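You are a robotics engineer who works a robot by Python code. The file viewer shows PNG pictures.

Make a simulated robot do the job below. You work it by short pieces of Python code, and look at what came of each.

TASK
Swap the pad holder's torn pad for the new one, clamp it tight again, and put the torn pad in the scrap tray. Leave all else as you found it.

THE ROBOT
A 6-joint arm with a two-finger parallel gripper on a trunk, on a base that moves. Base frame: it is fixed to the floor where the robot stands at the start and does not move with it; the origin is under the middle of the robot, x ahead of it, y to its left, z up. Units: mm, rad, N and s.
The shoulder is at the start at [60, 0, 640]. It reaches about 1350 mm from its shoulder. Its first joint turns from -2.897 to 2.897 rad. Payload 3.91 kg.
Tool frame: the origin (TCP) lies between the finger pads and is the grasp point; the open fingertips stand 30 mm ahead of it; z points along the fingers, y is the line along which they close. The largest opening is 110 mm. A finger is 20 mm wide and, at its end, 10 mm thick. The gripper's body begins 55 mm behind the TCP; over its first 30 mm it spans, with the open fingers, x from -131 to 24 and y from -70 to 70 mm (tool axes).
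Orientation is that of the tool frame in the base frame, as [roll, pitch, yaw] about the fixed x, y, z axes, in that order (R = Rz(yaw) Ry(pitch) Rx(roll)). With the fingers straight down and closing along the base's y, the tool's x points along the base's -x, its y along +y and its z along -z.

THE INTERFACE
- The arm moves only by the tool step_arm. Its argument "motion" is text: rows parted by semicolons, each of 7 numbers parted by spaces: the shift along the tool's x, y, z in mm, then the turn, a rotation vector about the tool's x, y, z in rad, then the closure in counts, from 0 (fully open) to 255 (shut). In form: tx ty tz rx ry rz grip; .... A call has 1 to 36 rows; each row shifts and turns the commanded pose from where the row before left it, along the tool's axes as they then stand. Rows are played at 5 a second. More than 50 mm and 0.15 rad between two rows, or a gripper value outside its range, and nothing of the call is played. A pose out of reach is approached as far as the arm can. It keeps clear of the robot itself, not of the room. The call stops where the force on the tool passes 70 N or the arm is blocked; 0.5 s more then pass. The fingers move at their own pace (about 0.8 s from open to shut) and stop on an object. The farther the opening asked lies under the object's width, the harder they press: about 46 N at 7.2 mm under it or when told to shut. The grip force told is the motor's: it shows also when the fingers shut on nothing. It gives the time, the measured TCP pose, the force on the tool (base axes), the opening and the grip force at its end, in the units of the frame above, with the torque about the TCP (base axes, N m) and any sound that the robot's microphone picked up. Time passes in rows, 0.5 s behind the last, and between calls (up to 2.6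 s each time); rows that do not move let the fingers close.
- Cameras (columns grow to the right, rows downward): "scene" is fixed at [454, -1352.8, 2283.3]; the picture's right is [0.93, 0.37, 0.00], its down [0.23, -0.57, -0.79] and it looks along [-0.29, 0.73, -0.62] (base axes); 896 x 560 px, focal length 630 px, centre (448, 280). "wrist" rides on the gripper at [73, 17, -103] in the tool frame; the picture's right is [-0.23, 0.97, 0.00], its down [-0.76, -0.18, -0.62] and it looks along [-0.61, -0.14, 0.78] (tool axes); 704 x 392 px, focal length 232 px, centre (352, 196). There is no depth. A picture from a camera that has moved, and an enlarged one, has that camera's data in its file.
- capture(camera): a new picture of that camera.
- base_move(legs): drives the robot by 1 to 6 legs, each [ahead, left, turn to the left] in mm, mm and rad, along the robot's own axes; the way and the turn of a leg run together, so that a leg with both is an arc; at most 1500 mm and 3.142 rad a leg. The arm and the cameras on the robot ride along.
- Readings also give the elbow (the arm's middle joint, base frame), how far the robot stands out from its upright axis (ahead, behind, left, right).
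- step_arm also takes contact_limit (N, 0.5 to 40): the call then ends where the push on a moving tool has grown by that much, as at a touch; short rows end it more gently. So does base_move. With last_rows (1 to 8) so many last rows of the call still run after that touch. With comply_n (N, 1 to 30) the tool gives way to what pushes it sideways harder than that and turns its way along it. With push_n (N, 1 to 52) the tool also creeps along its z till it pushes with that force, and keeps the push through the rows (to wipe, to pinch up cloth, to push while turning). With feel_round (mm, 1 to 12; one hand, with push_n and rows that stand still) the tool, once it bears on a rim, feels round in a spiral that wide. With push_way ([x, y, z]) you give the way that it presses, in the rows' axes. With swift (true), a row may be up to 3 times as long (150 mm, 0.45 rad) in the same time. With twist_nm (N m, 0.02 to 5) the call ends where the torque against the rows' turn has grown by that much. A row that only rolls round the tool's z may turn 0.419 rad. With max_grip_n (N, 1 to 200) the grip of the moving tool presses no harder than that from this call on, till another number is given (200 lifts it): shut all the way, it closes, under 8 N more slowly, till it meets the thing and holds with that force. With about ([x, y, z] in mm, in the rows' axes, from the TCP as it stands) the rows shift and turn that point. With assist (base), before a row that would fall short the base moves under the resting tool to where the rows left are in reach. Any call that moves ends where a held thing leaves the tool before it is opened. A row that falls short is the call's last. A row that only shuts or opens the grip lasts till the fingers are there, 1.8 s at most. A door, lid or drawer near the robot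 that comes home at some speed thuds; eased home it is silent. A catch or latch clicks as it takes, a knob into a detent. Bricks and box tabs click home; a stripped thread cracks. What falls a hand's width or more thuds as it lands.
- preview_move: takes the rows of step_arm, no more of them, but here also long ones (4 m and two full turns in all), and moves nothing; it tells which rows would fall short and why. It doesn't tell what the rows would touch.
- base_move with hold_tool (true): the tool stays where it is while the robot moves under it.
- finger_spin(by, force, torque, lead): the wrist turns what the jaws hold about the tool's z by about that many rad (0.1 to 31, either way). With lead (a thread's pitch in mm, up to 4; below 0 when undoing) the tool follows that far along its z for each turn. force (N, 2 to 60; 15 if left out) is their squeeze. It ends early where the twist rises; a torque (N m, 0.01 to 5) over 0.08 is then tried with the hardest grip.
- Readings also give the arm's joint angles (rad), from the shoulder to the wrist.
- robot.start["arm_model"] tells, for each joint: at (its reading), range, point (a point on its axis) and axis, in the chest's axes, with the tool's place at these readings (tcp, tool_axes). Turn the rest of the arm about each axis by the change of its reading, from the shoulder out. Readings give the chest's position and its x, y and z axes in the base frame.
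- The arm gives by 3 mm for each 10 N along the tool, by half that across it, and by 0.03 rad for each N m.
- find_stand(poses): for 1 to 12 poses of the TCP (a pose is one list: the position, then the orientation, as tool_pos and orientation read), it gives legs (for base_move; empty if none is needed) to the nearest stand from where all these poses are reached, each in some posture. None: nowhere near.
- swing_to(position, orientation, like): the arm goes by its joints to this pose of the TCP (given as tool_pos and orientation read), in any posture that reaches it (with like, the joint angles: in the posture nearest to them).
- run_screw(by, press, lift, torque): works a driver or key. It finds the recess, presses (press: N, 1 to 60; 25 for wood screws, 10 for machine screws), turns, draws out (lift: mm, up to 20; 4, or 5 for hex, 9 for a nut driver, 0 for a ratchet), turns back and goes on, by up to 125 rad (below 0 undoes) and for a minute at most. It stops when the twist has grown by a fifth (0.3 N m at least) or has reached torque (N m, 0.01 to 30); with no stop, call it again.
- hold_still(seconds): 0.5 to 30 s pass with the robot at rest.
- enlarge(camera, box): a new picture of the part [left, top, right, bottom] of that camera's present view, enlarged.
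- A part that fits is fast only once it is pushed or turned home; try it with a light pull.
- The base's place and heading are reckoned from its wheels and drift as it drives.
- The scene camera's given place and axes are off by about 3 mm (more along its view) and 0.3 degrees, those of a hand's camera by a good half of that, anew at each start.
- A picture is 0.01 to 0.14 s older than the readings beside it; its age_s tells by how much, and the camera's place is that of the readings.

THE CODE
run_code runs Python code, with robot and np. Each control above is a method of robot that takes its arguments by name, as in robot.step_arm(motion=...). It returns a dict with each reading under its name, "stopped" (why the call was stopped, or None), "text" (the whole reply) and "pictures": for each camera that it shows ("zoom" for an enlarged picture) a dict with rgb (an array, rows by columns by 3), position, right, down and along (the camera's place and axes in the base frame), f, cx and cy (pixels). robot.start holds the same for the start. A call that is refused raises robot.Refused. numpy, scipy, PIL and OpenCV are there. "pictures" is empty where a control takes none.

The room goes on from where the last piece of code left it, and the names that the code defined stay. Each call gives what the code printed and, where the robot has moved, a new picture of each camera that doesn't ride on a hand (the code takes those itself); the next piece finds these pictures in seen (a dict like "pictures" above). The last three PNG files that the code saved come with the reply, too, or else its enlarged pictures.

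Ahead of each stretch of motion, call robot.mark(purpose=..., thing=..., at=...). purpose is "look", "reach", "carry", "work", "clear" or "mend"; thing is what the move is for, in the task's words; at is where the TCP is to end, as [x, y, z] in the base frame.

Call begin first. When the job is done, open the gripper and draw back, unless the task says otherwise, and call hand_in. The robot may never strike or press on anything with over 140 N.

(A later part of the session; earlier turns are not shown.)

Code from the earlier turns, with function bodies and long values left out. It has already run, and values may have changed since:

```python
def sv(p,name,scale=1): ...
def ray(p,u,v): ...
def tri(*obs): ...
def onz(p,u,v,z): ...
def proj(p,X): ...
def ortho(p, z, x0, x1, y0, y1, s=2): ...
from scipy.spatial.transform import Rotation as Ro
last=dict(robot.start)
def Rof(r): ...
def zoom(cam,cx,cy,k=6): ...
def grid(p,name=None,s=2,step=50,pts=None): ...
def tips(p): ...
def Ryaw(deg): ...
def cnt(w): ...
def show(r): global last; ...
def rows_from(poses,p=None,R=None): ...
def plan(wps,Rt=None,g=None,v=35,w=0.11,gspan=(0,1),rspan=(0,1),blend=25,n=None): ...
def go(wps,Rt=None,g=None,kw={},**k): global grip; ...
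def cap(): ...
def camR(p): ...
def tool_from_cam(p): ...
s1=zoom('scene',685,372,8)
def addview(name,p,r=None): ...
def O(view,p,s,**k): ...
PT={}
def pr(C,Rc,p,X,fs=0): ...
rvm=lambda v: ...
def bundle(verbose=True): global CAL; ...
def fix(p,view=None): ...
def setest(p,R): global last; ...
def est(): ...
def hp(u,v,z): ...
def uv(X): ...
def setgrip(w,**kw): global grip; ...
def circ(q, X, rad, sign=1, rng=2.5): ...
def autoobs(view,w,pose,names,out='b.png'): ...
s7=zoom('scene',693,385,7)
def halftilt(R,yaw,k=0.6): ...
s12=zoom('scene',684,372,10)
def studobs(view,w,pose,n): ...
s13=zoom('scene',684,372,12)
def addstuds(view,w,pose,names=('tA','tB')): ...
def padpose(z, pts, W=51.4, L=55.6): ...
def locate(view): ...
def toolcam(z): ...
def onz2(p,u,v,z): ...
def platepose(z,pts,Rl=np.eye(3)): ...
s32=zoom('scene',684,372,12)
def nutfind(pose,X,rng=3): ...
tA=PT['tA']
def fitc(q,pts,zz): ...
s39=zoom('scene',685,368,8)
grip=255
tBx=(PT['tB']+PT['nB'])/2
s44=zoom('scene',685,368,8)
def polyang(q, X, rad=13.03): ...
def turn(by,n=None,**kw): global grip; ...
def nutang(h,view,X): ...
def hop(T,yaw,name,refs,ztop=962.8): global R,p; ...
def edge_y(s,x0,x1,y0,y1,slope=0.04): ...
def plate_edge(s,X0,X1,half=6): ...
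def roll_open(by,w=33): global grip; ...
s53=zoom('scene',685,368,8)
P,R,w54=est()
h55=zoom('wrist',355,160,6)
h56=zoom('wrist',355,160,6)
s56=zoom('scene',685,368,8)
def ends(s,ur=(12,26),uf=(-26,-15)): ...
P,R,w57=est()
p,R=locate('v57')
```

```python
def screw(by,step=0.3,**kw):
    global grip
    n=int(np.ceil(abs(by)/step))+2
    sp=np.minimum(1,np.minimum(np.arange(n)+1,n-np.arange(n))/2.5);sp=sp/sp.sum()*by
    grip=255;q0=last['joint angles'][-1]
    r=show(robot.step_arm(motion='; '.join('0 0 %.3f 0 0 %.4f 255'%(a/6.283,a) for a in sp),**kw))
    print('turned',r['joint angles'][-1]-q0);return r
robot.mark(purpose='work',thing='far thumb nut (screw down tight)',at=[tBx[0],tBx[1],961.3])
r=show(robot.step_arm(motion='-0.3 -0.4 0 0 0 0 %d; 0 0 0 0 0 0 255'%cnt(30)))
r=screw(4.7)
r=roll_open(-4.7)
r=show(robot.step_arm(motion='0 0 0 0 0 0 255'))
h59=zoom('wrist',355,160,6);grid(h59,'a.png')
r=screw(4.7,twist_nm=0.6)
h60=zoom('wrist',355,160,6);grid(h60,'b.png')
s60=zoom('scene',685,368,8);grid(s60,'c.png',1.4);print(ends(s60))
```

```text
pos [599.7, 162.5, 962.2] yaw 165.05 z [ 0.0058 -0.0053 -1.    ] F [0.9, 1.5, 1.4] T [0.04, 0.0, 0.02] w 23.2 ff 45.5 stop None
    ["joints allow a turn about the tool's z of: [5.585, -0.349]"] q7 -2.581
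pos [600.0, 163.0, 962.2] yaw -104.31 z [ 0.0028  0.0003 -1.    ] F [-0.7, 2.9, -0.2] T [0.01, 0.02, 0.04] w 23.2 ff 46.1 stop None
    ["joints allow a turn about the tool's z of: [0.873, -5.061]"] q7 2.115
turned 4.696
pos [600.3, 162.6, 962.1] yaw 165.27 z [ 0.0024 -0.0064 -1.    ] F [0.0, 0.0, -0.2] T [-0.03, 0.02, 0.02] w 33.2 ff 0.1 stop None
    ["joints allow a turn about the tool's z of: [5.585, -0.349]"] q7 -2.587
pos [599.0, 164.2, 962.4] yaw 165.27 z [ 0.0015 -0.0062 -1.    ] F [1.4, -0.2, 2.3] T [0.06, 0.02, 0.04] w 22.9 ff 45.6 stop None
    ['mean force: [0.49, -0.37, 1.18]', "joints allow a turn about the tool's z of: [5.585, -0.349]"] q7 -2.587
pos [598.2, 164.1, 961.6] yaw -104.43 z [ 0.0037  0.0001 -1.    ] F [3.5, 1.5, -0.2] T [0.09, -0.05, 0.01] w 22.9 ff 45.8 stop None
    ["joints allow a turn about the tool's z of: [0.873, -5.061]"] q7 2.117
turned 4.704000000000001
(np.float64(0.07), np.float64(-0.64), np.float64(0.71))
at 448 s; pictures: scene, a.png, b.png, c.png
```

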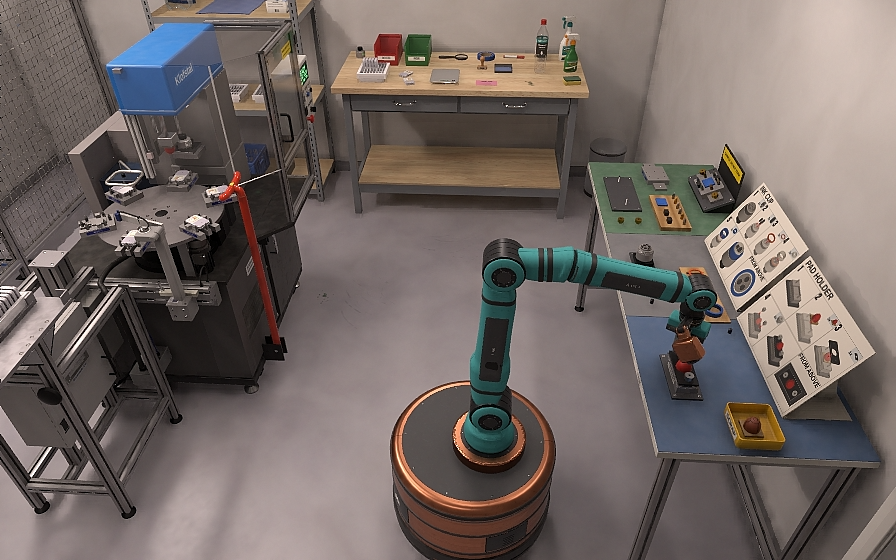

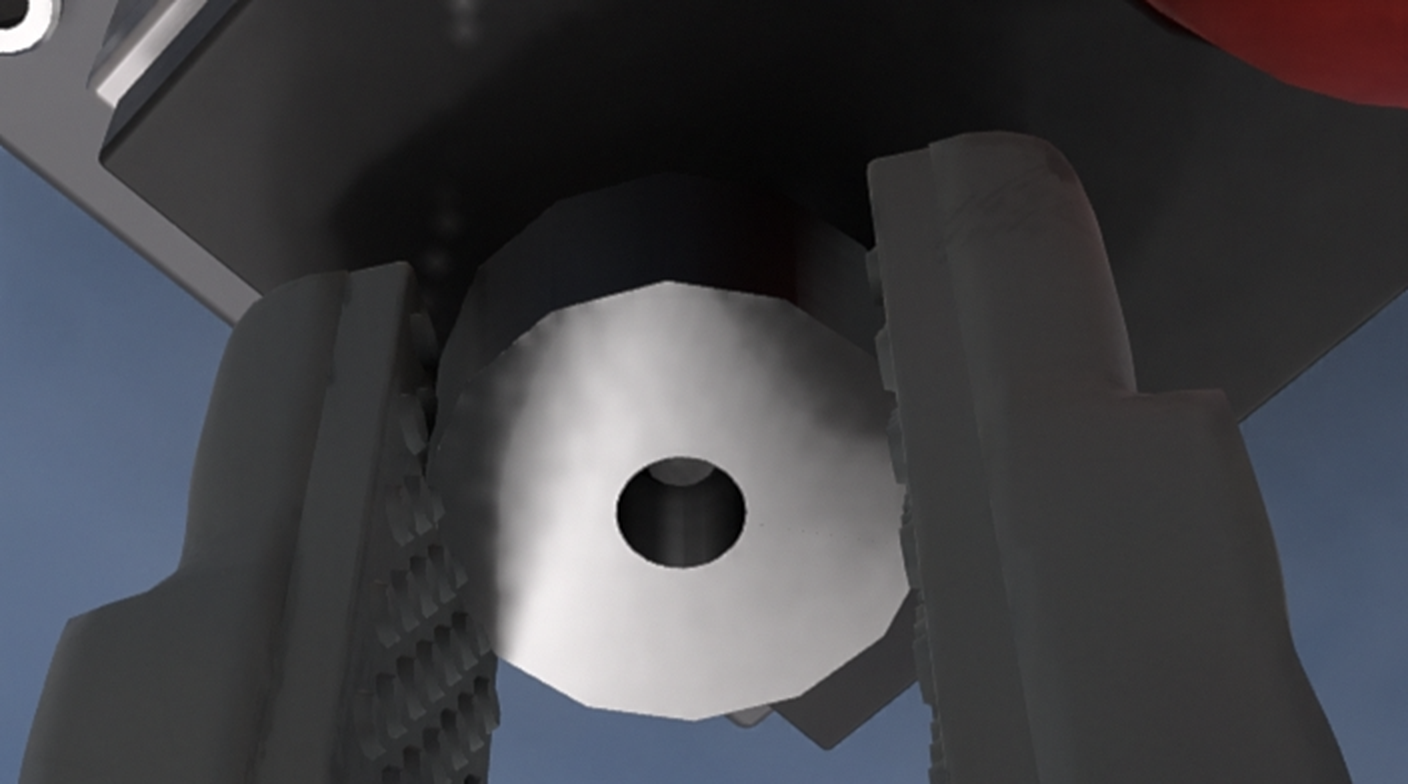

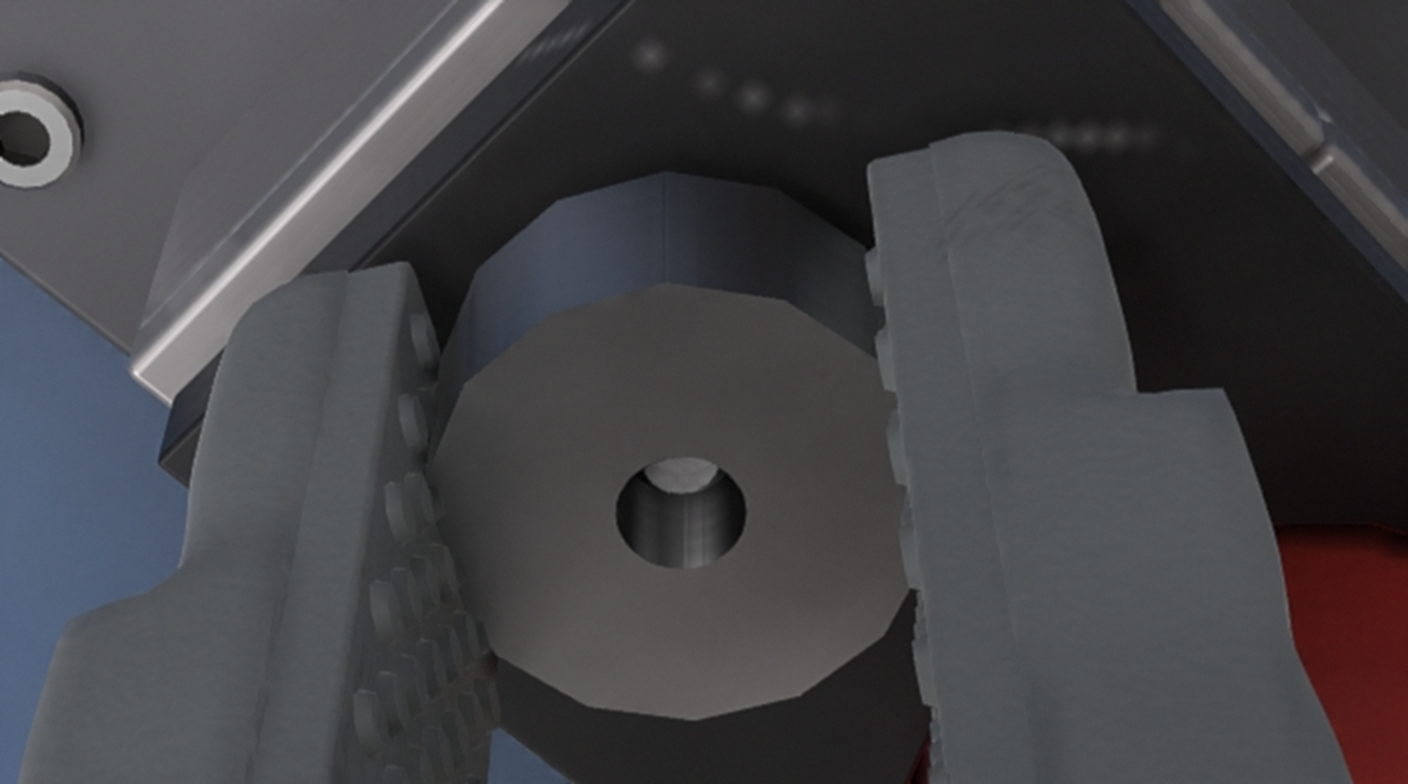

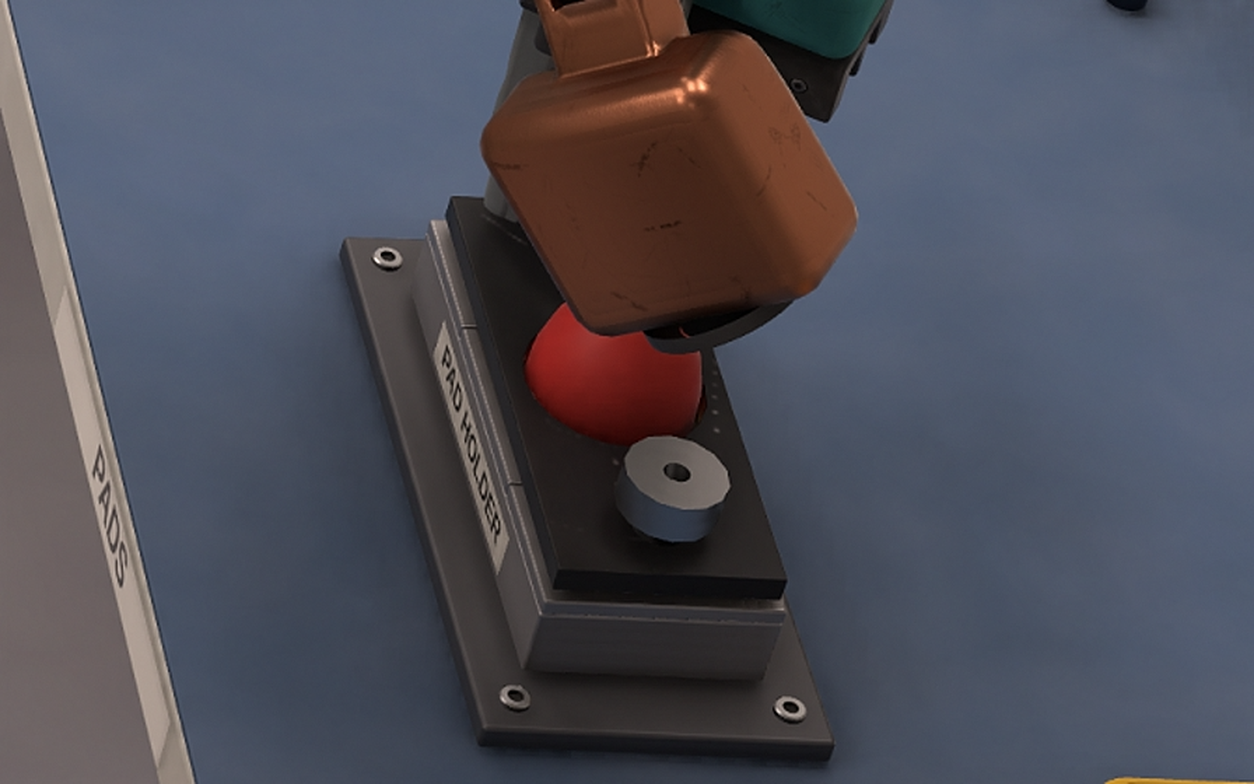

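```python
r=roll_open(-4.7)
r=show(robot.step_arm(motion='0 0 0 0 0 0 255'))
h61=zoom('wrist',355,160,6);grid(h61,'a.png')
r=screw(3.5,step=0.16,twist_nm=0.8)
h62=zoom('wrist',355,160,6);grid(h62,'b.png')
s62=zoom('scene',685,368,8);grid(s62,'c.png',1.4);print(ends(s62))
```

```text
pos [598.7, 162.3, 962.8] yaw 165.22 z [ 0.0031 -0.0002 -1.    ] F [-0.6, 1.5, 0.7] T [0.02, 0.02, 0.03] w 33.2 ff 0.2 stop None
    ["joints allow a turn about the tool's z of: [5.585, -0.349]"] q7 -2.59
pos [599.2, 163.0, 962.1] yaw 165.22 z [ 0.0036  0.0017 -1.    ] F [1.8, 2.6, -0.3] T [0.02, -0.02, 0.0] w 23.1 ff 46.1 stop None
    ['mean force: [0.15, 1.08, -0.22]', "joints allow a turn about the tool's z of: [5.585, -0.349]"] q7 -2.59
pos [599.0, 163.2, 961.6] yaw -35.56 z [ 0.0005 -0.0011 -1.    ] F [4.6, 0.8, 0.1] T [0.02, -0.07, 0.04] w 23.1 ff 46.4 stop None
    ["joints allow a turn about the tool's z of: [2.094, -3.84]"] q7 0.916
turned 3.506
(np.float64(-0.5), np.float64(-0.55), np.float64(0.05))
at 458 s; pictures: scene, a.png, b.png, c.png
```

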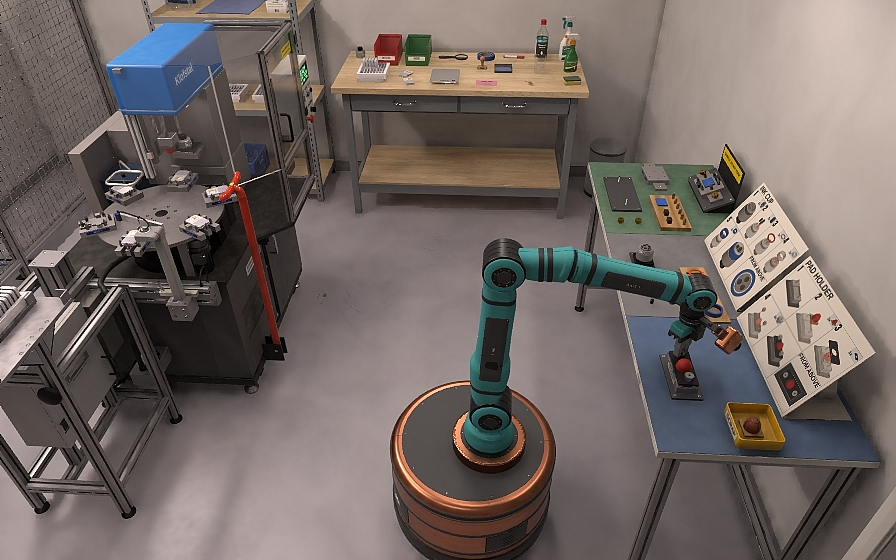

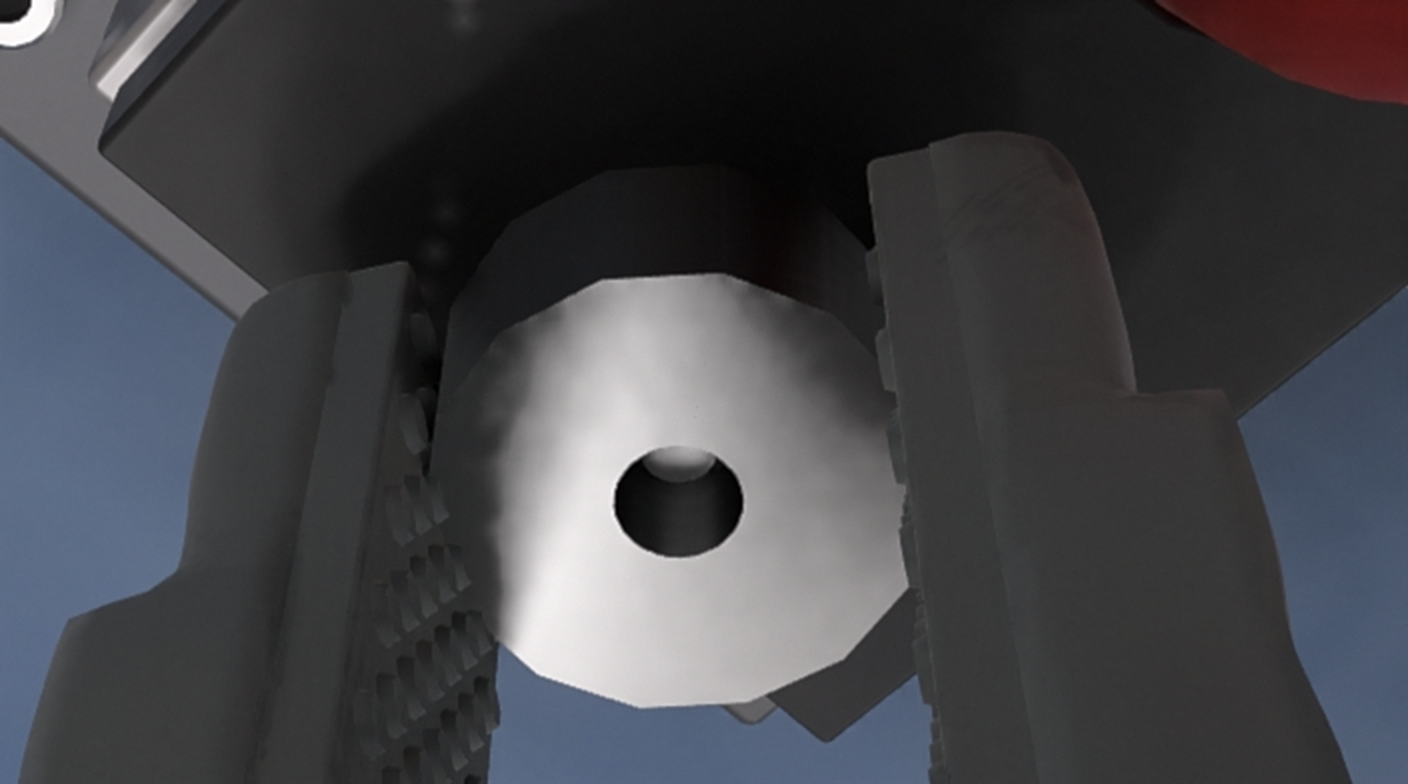

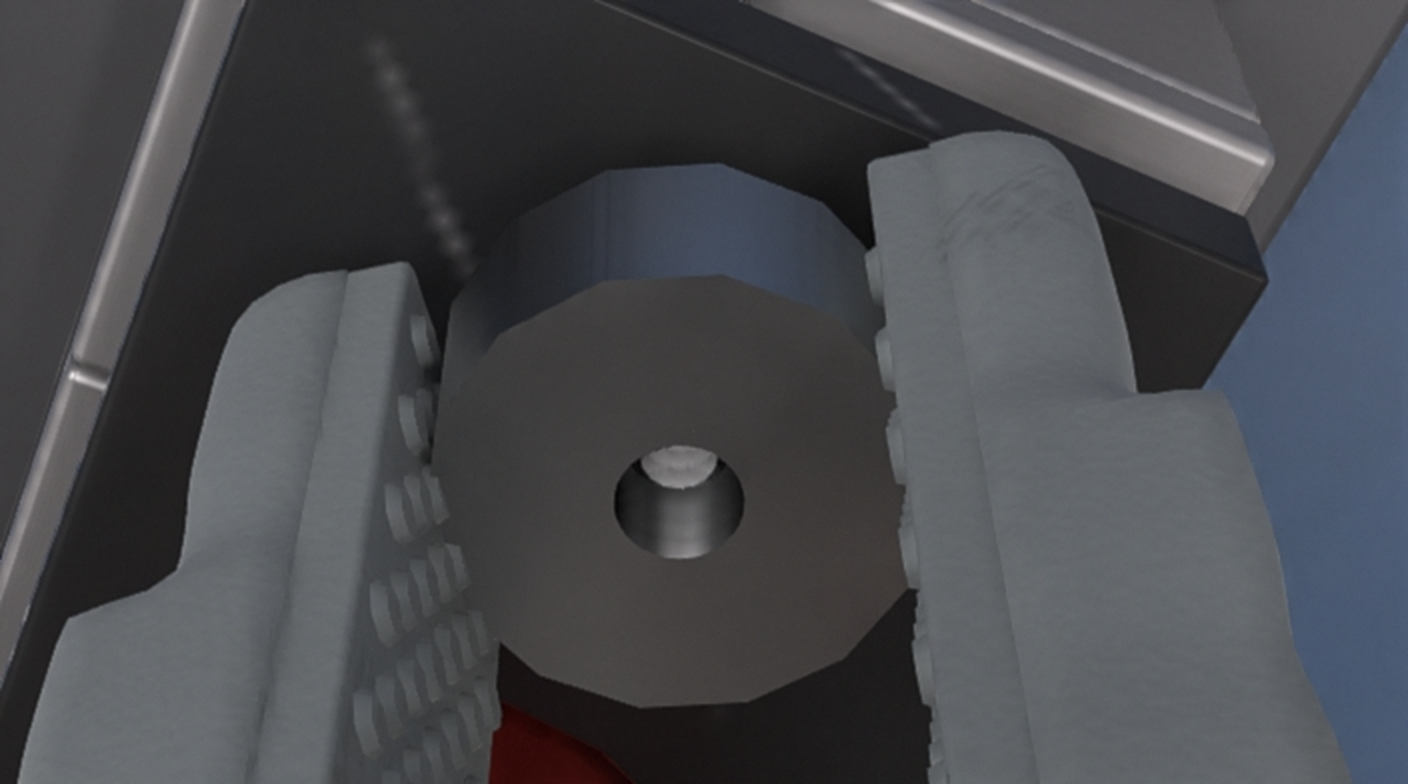

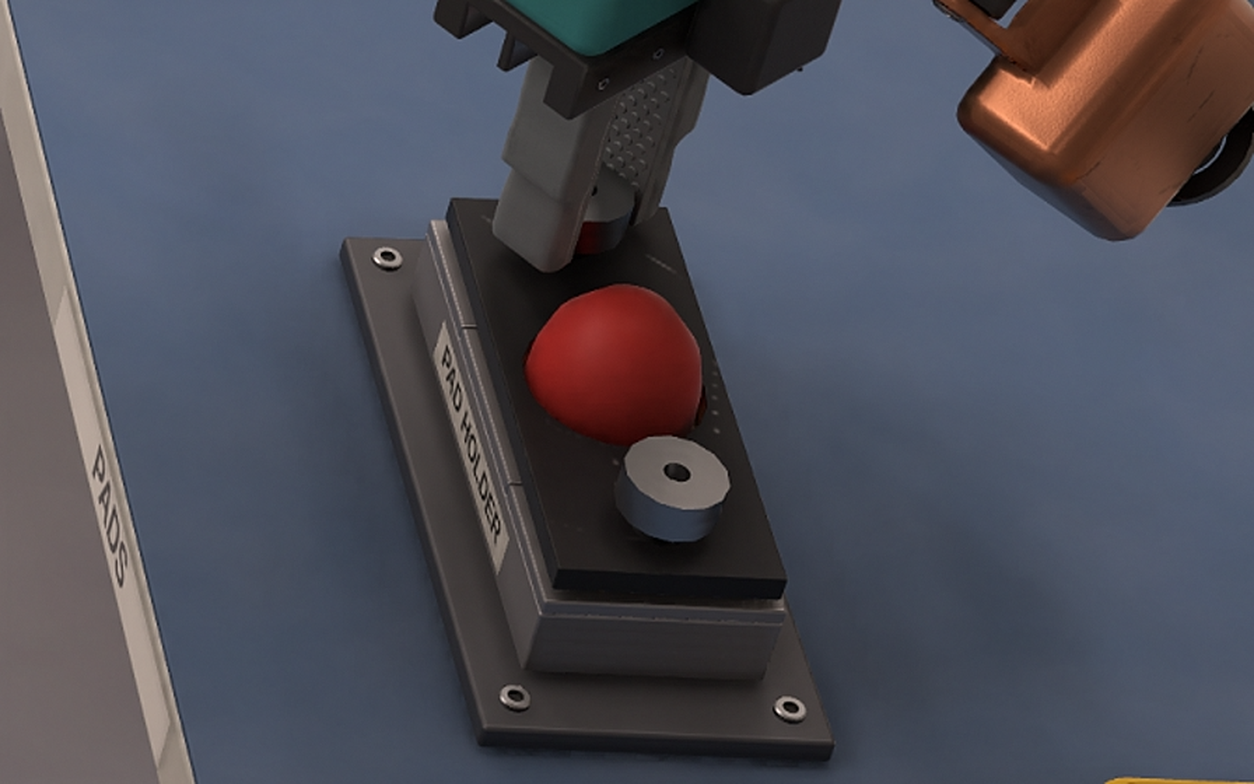

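```python
r=screw(1.3,step=0.07,twist_nm=0.6)
h63=zoom('wrist',355,160,6);grid(h63,'b.png')
s63=zoom('scene',685,368,8);grid(s63,'c.png',1.4);print(ends(s63))
```

```text
pos [598.2, 164.8, 962.6] yaw -109.70 z [-0.0005 -0.003  -1.    ] F [-1.3, -1.3, -1.5] T [0.04, -0.06, 0.16] w 23.1 ff 46.0 stop None
    ["joints allow a turn about the tool's z of: [0.698, -5.236]"] q7 2.21
turned 1.294
(np.float64(-0.96), np.float64(-0.34), np.float64(-0.62))
at 463 s; pictures: scene, b.png, c.png
```

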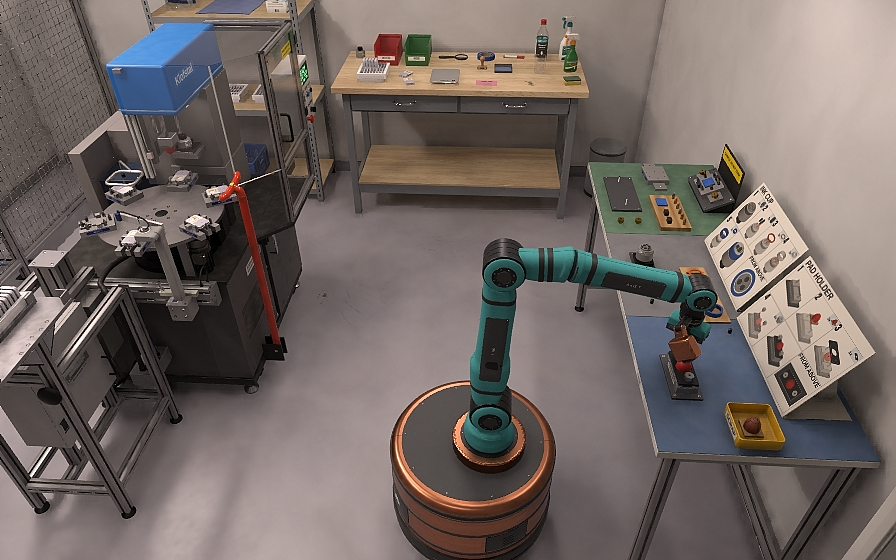

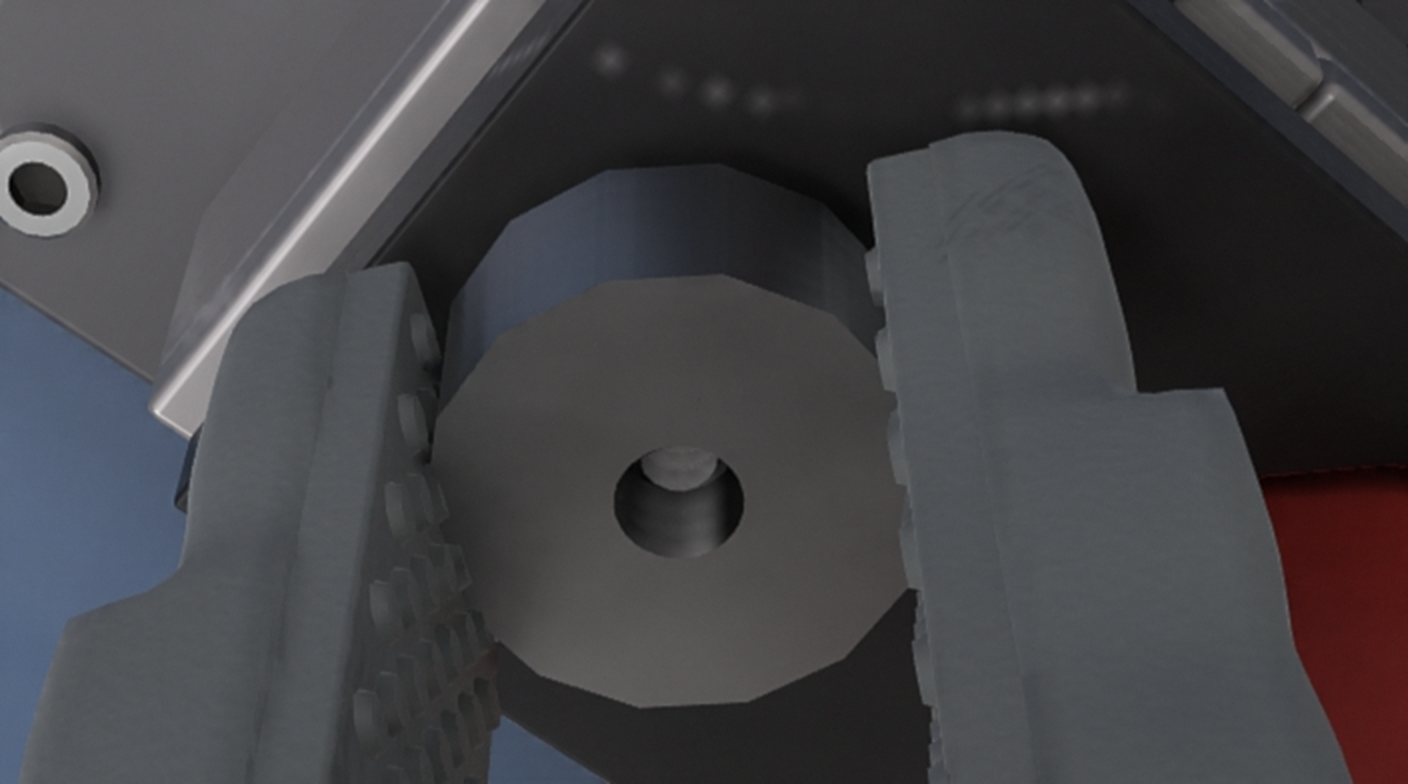

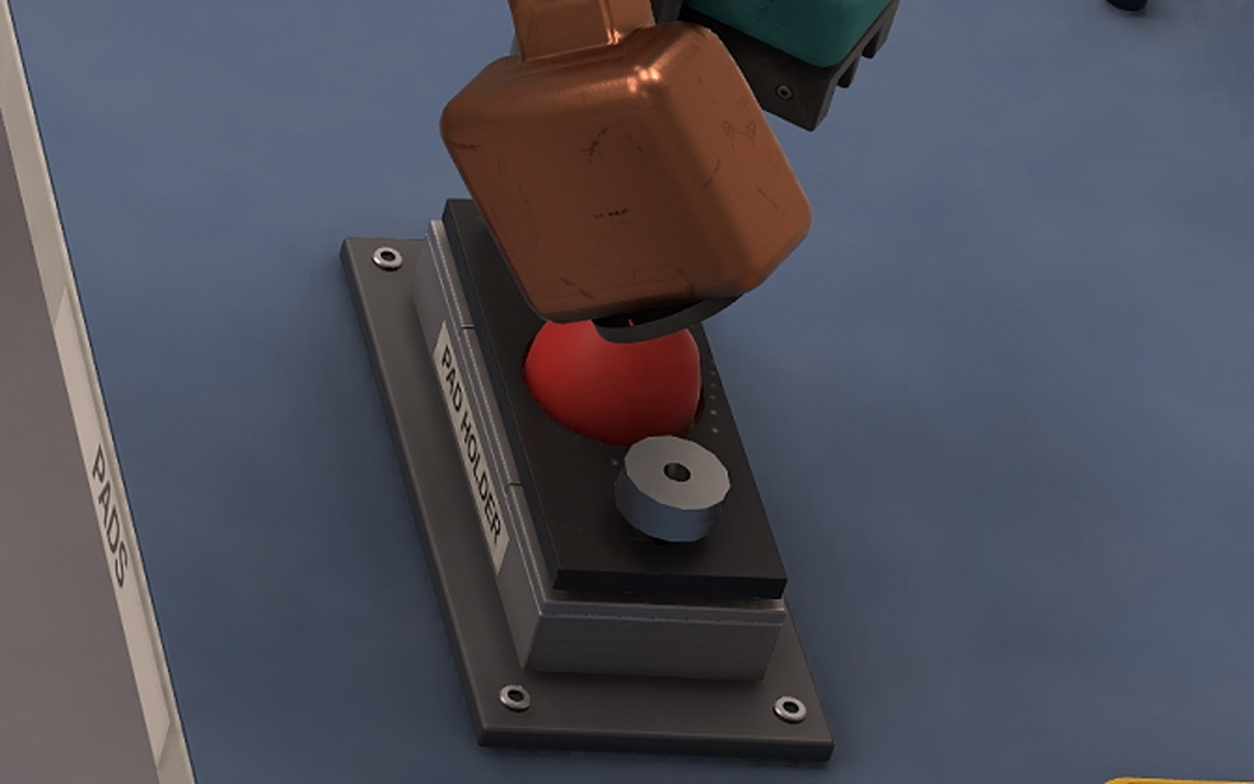

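```python
r=screw(0.6,step=0.04,twist_nm=0.35)
h64=zoom('wrist',355,160,6);grid(h64,'b.png')
s64=zoom('scene',685,368,8);grid(s64,'c.png',1.4);print(ends(s64,uf=(20,27)))
```

```text
pos [598.3, 164.8, 962.6] yaw -133.88 z [-0.0018  0.0004 -1.    ] F [0.7, -0.7, -0.6] T [-0.04, -0.05, -0.22] w 23.1 ff 46.1 stop stopped in row 13: the torque grew by the amount asked; the commanded pose is now the measured one
    ["joints allow a turn about the tool's z of: [0.349, -5.585]", 'stopped in row 13: the torque grew by the amount asked; the commanded pose is now the measured one'] q7 2.634
turned 0.42399999999999993
(np.float64(-3.24), np.float64(-0.1), np.float64(-3.14))
at 470 s; pictures: scene, b.png, c.png
```

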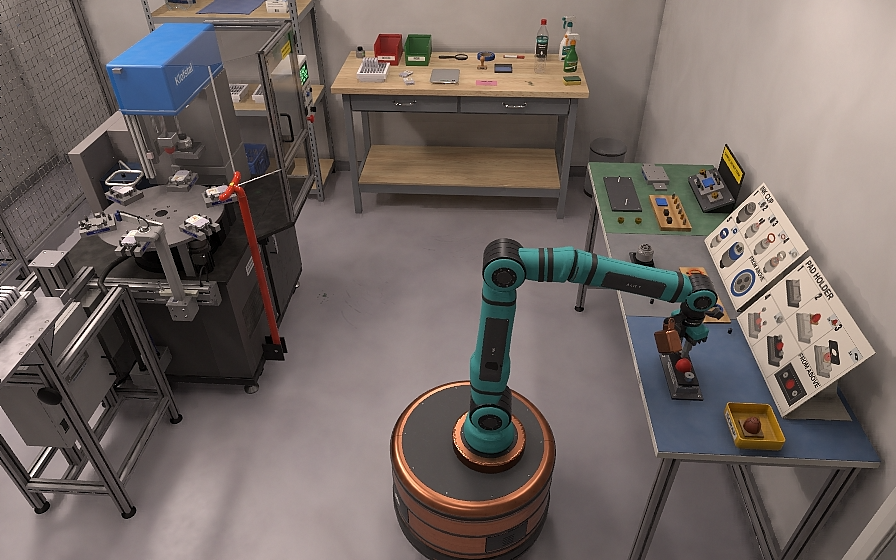

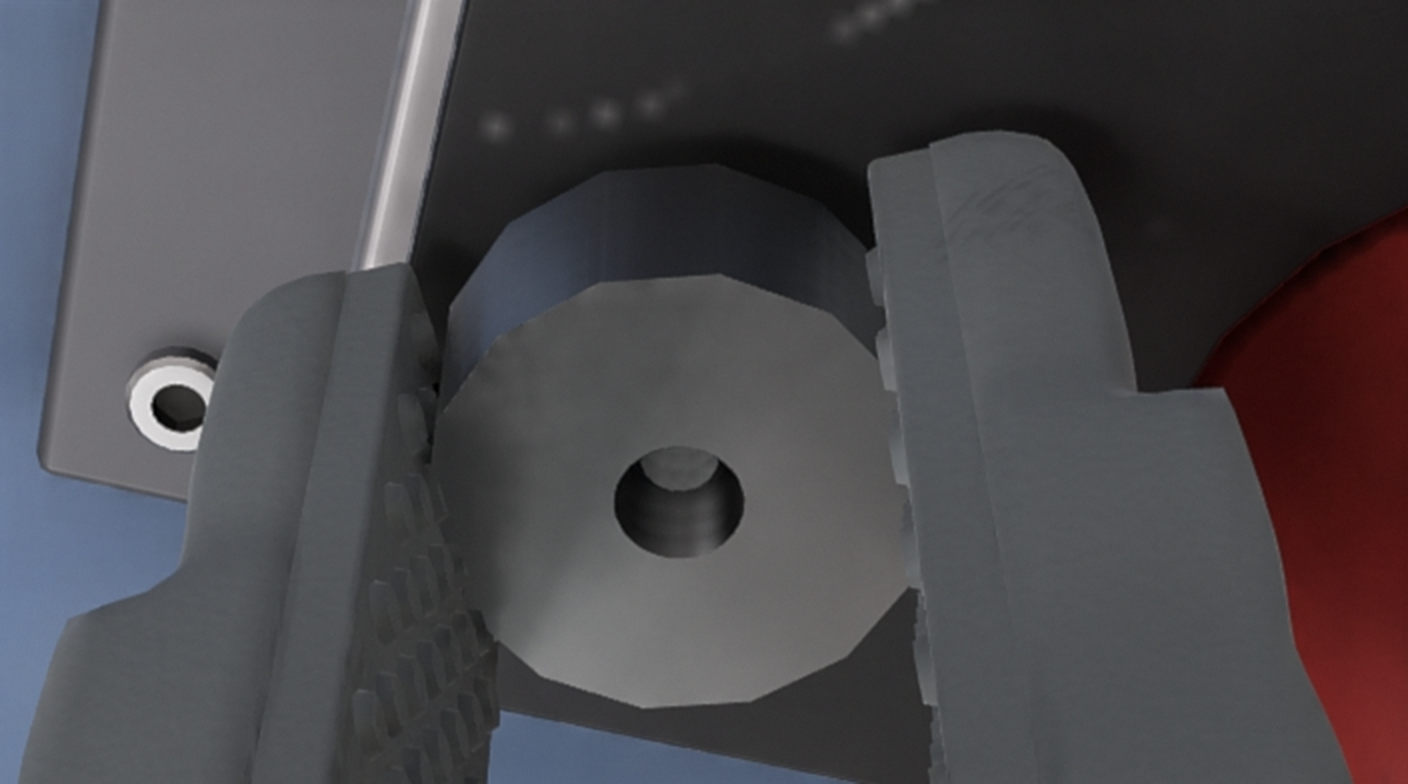

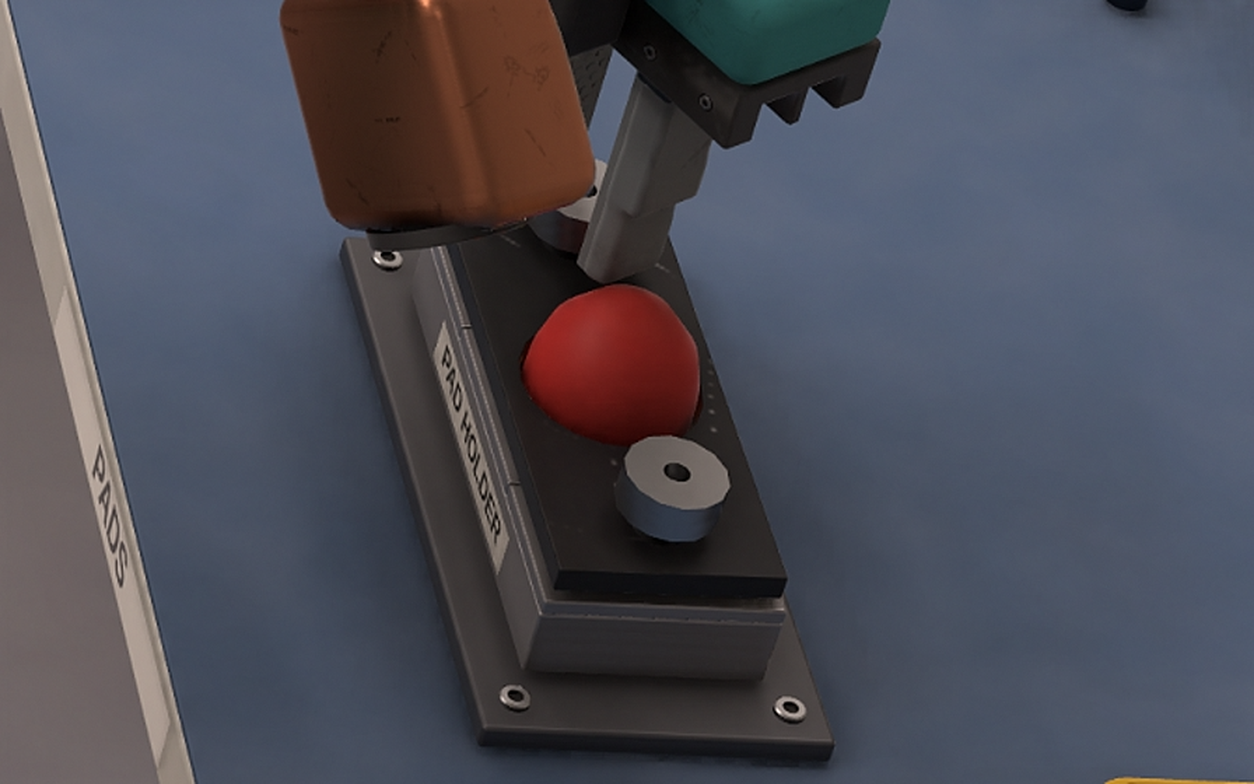

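```python
setgrip(37)
P,R,w65=est();addview('v65',w65);autoobs('v65',w65,(P,R),['s2','s4'],out=None);p,R=locate('v65')
robot.mark(purpose='reach',thing='near thumb nut',at=[tA[0],tA[1],962.6])
# the wrist has to unwind the long way round
setest(p,R)
ps=plan([[p[0],p[1],1003],[tA[0],tA[1],1003],[tA[0],tA[1],981]],None,cnt(39),blend=14,n=30)
y0=np.degrees(np.arctan2(-R[1,0],-R[0,0]));sp=np.r_[np.zeros(5),np.minimum(1,np.minimum(np.arange(25)+1,25-np.arange(25))/2)];a=np.cumsum(sp)/sp.sum()
tilt=Ro.from_matrix(R@Ryaw(y0).T).as_rotvec()
ps=[(q,rvm(tilt*(1-k))@Ryaw(y0+(45-y0)*k),g) for (q,_,g),k in zip(ps,a)]
print(robot.preview_move(motion=rows_from(ps))['text'],[(uv(q).round().tolist(),round(y0+(45-y0)*k)) for (q,_,_),k in zip(ps,a)][3:9],[(uv(q).round().tolist(),round(y0+(45-y0)*k)) for (q,_,_),k in zip(ps,a)][-6:])
r=show(robot.step_arm(motion=rows_from(ps)));grip=cnt(39)
P,R,w=est();addview('v66',w);autoobs('v66',w,(P,R),['s1','nA'],out=None);p,R=locate('v66');setest(p,R)
s66=zoom('scene',685,368,8);print(ends(s66,ur=(-26,-10)))
r=go([[tA[0]-0.4,tA[1],970],[tA[0]-0.4,tA[1],962.8]],halftilt(R,45,0.4),cnt(33),v=8,blend=4)
P,R,w=est();addview('v67',w);autoobs('v67',w,(P,R),['s1','nA'],out=None);p,R=locate('v67')
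d=R.T@(PT['nA']-p);print(d)
h67=zoom('wrist',355,160,6);grid(h67,'a.png');grid(s66,'c.png',1.4)
```

```text
pos [598.4, 165.0, 962.5] yaw -133.25 z [-0.0016 -0.0026 -1.    ] F [0.2, 0.4, 0.0] T [0.01, -0.01, 0.01] w 37.0 ff 0.0 stop None
    ['mean force: [0.05, -0.42, -0.1]', "joints allow a turn about the tool's z of: [0.349, -5.585]"] q7 2.623
cam [598.6 162.1 961.4] est [598.52 163.56 961.93] yaw -133.23 [-0.0019 -0.0014 -1.    ]
s2 [-0.73 -0.02  0.  ] r 2.00 frac 1.00 True
s4 [-0.97 -0.06  0.  ] r 2.00 frac 1.00 True
v65 uv [  0.36  52.39 961.83] yaw -133.26 [-0.0016 -0.0015 -1.    ] chi2 19.9
every row is in reach [([0.0, 52.0, 979.0], -133), ([0.0, 52.0, 984.0], -133), ([0.0, 52.0, 990.0], -130), ([0.0, 51.0, 995.0], -122), ([0.0, 48.0, 1000.0], -115), ([0.0, 43.0, 1002.0], -107)] [([0.0, -47.0, 1001.0], 12), ([0.0, -51.0, 998.0], 19), ([0.0, -52.0, 992.0], 26), ([0.0, -52.0, 987.0], 34), ([0.0, -52.0, 983.0], 41), ([0.0, -52.0, 981.0], 45)]
pos [629.0, 64.1, 980.2] yaw 44.84 z [-0.0018  0.0004 -1.    ] F [1.5, 0.5, 0.1] T [0.01, 0.0, 0.0] w 37.0 ff 0.2 stop None
    ["joints allow a turn about the tool's z of: [3.665, -2.269]"] q7 -0.672
cam [630.9  64.  980.7] est [629.95  64.07 980.45] yaw 44.88 [-0.0019  0.0021 -1.    ]
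s1 [-1.    0.29  0.  ] r 2.01 frac 1.00 True
nA [-0.91  0.46  0.  ] r 3.29 frac 0.80 True
v66 uv [ -0.7  -52.38 980.35] yaw 44.88 [-0.0016  0.0023 -1.    ] chi2 14.5
(np.float64(-1.03), np.float64(-0.6), np.float64(-0.43))
pos [631.0, 63.8, 964.2] yaw 44.84 z [-0.0047  0.0004 -1.    ] F [0.3, 0.2, -0.7] T [-0.01, 0.03, 0.02] w 34.1 ff 0.0 stop None
    ["joints allow a turn about the tool's z of: [3.665, -2.269]"] q7 -0.674
cam [632.1  63.2 963. ] est [631.55  63.5  963.58] yaw 44.86 [-0.0035  0.0008 -1.    ]
s1 [0.32 0.09 0.  ] r 2.03 frac 1.00 True
nA [0.46 0.4  0.  ] r 3.28 frac 0.80 True
v67 uv [ -0.38 -52.88 963.11] yaw 44.86 [-0.0035  0.001  -1.    ] chi2 8.1
[-0.79823314  0.54470829 17.31625615]
at 478 s; pictures: scene, a.png, c.png
```

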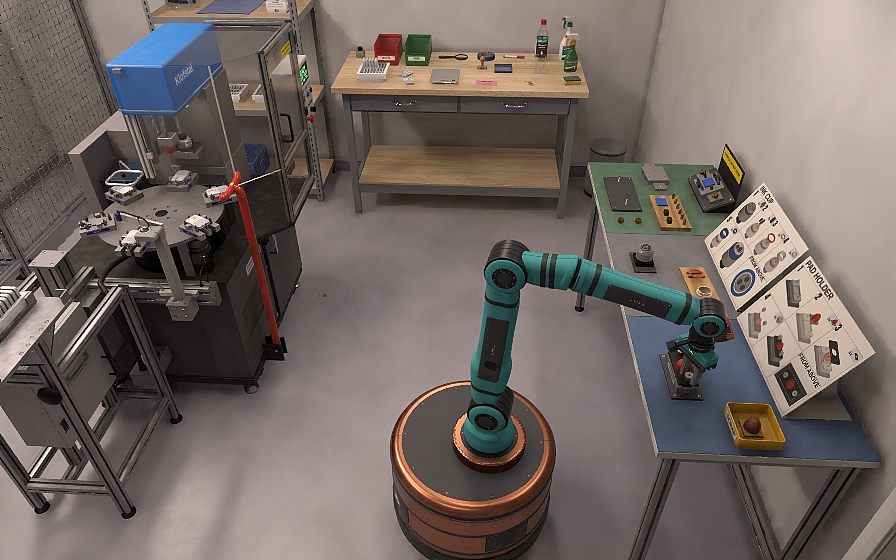

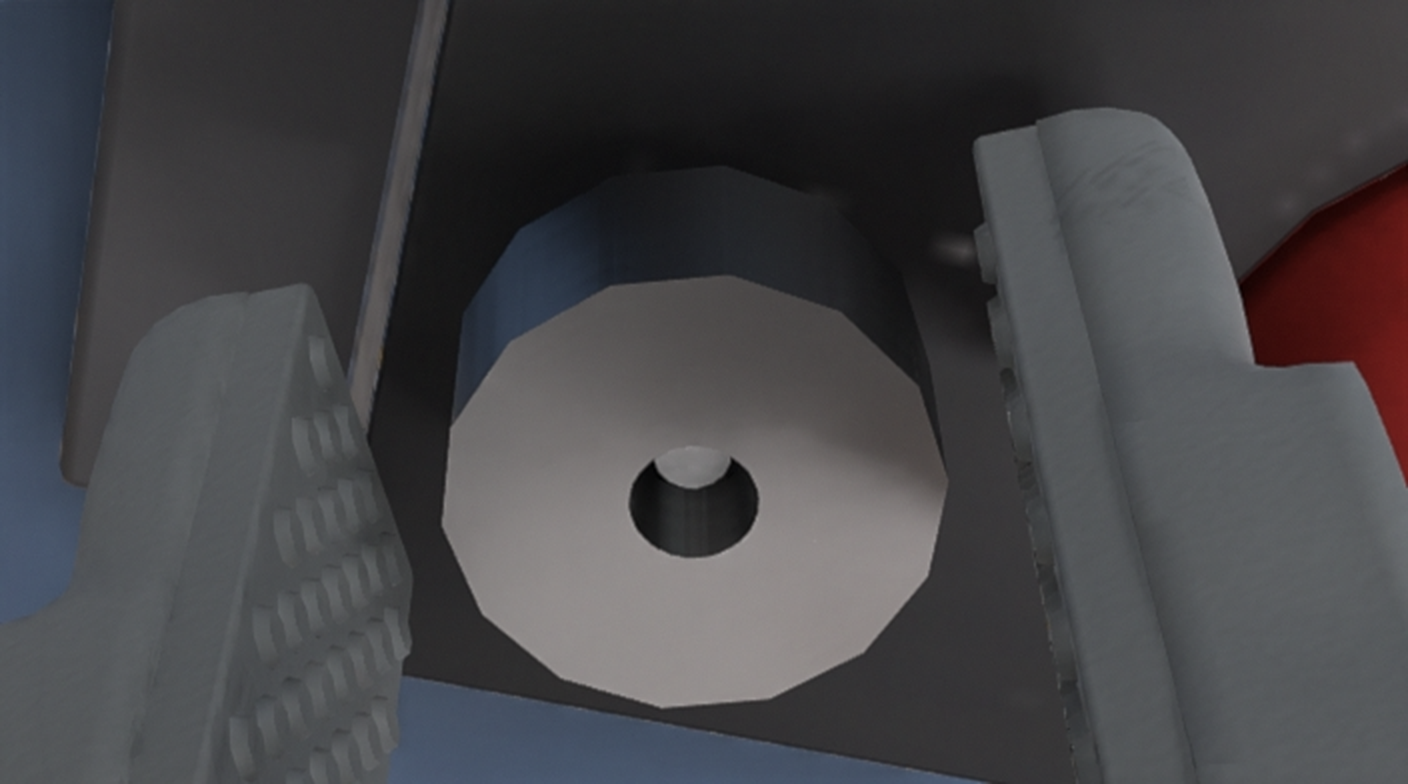

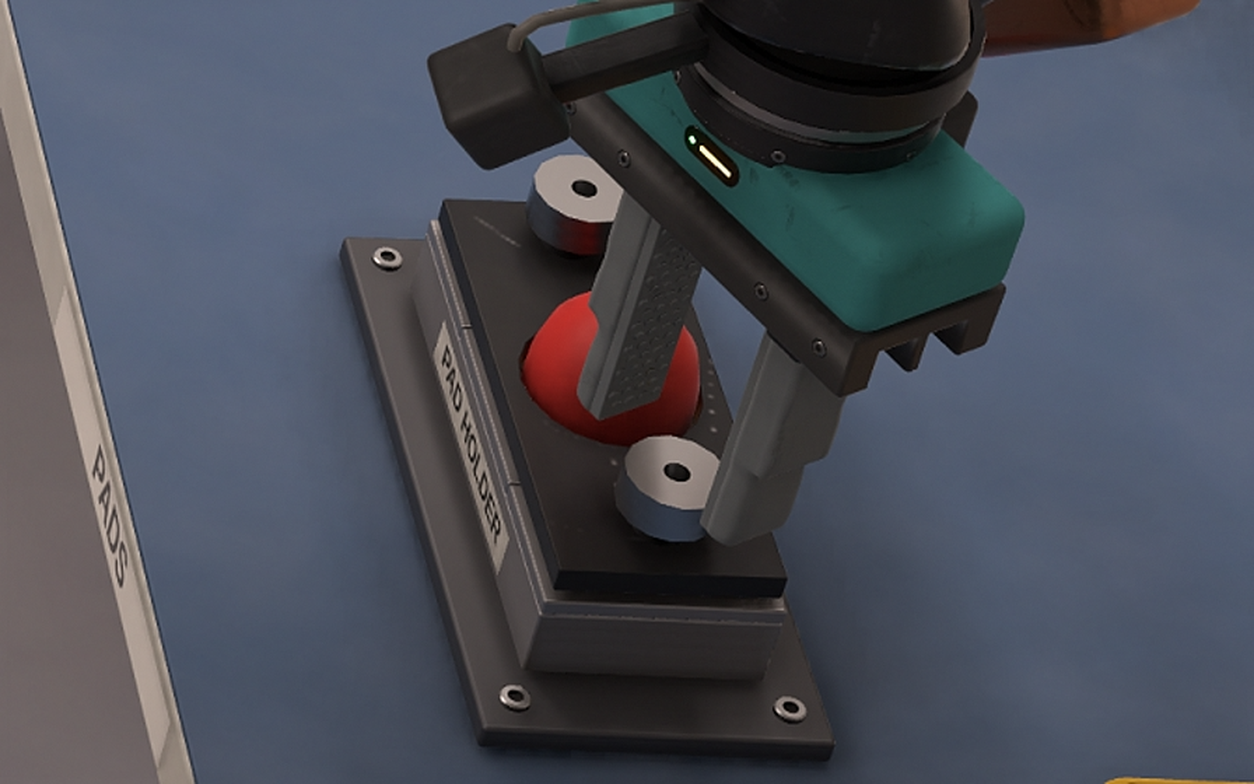

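```python
robot.mark(purpose='work',thing='near thumb nut (tighten)',at=[tA[0],tA[1],962.4])
r=show(robot.step_arm(motion='-0.7 0.5 0.3 0 0 0 %d; 0 0 0 0 0 0 255'%cnt(30)))
h68=zoom('wrist',355,160,6);grid(h68,'a.png')
r=screw(2.3,step=0.07,twist_nm=0.5)
h69=zoom('wrist',355,160,6);grid(h69,'b.png')
s69=zoom('scene',685,368,8);grid(s69,'c.png',1.4);print(ends(s69,ur=(-26,-15)),ends(s69))
```

```text
pos [630.6, 64.3, 963.9] yaw 44.72 z [-0.0018  0.0004 -1.    ] F [-4.1, -2.9, 0.3] T [-0.06, -0.07, -0.06] w 24.3 ff 45.8 stop None
    ["joints allow a turn about the tool's z of: [3.665, -2.269]"] q7 -0.67
pos [631.7, 64.3, 962.1] yaw -56.13 z [ 0.0033 -0.0038 -1.    ] F [0.7, 0.5, -0.4] T [0.01, -0.03, -0.21] w 23.2 ff 46.2 stop stopped in row 28: the torque grew by the amount asked; the commanded pose is now the measured one
    ["joints allow a turn about the tool's z of: [1.92, -4.014]", 'stopped in row 28: the torque grew by the amount asked; the commanded pose is now the measured one'] q7 1.094
turned 1.7640000000000002
(np.float64(-0.88), np.float64(-0.81), np.float64(-0.07)) (np.float64(-0.88), np.float64(-0.79), np.float64(-0.08))
at 487 s; pictures: scene, a.png, b.png, c.png
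```

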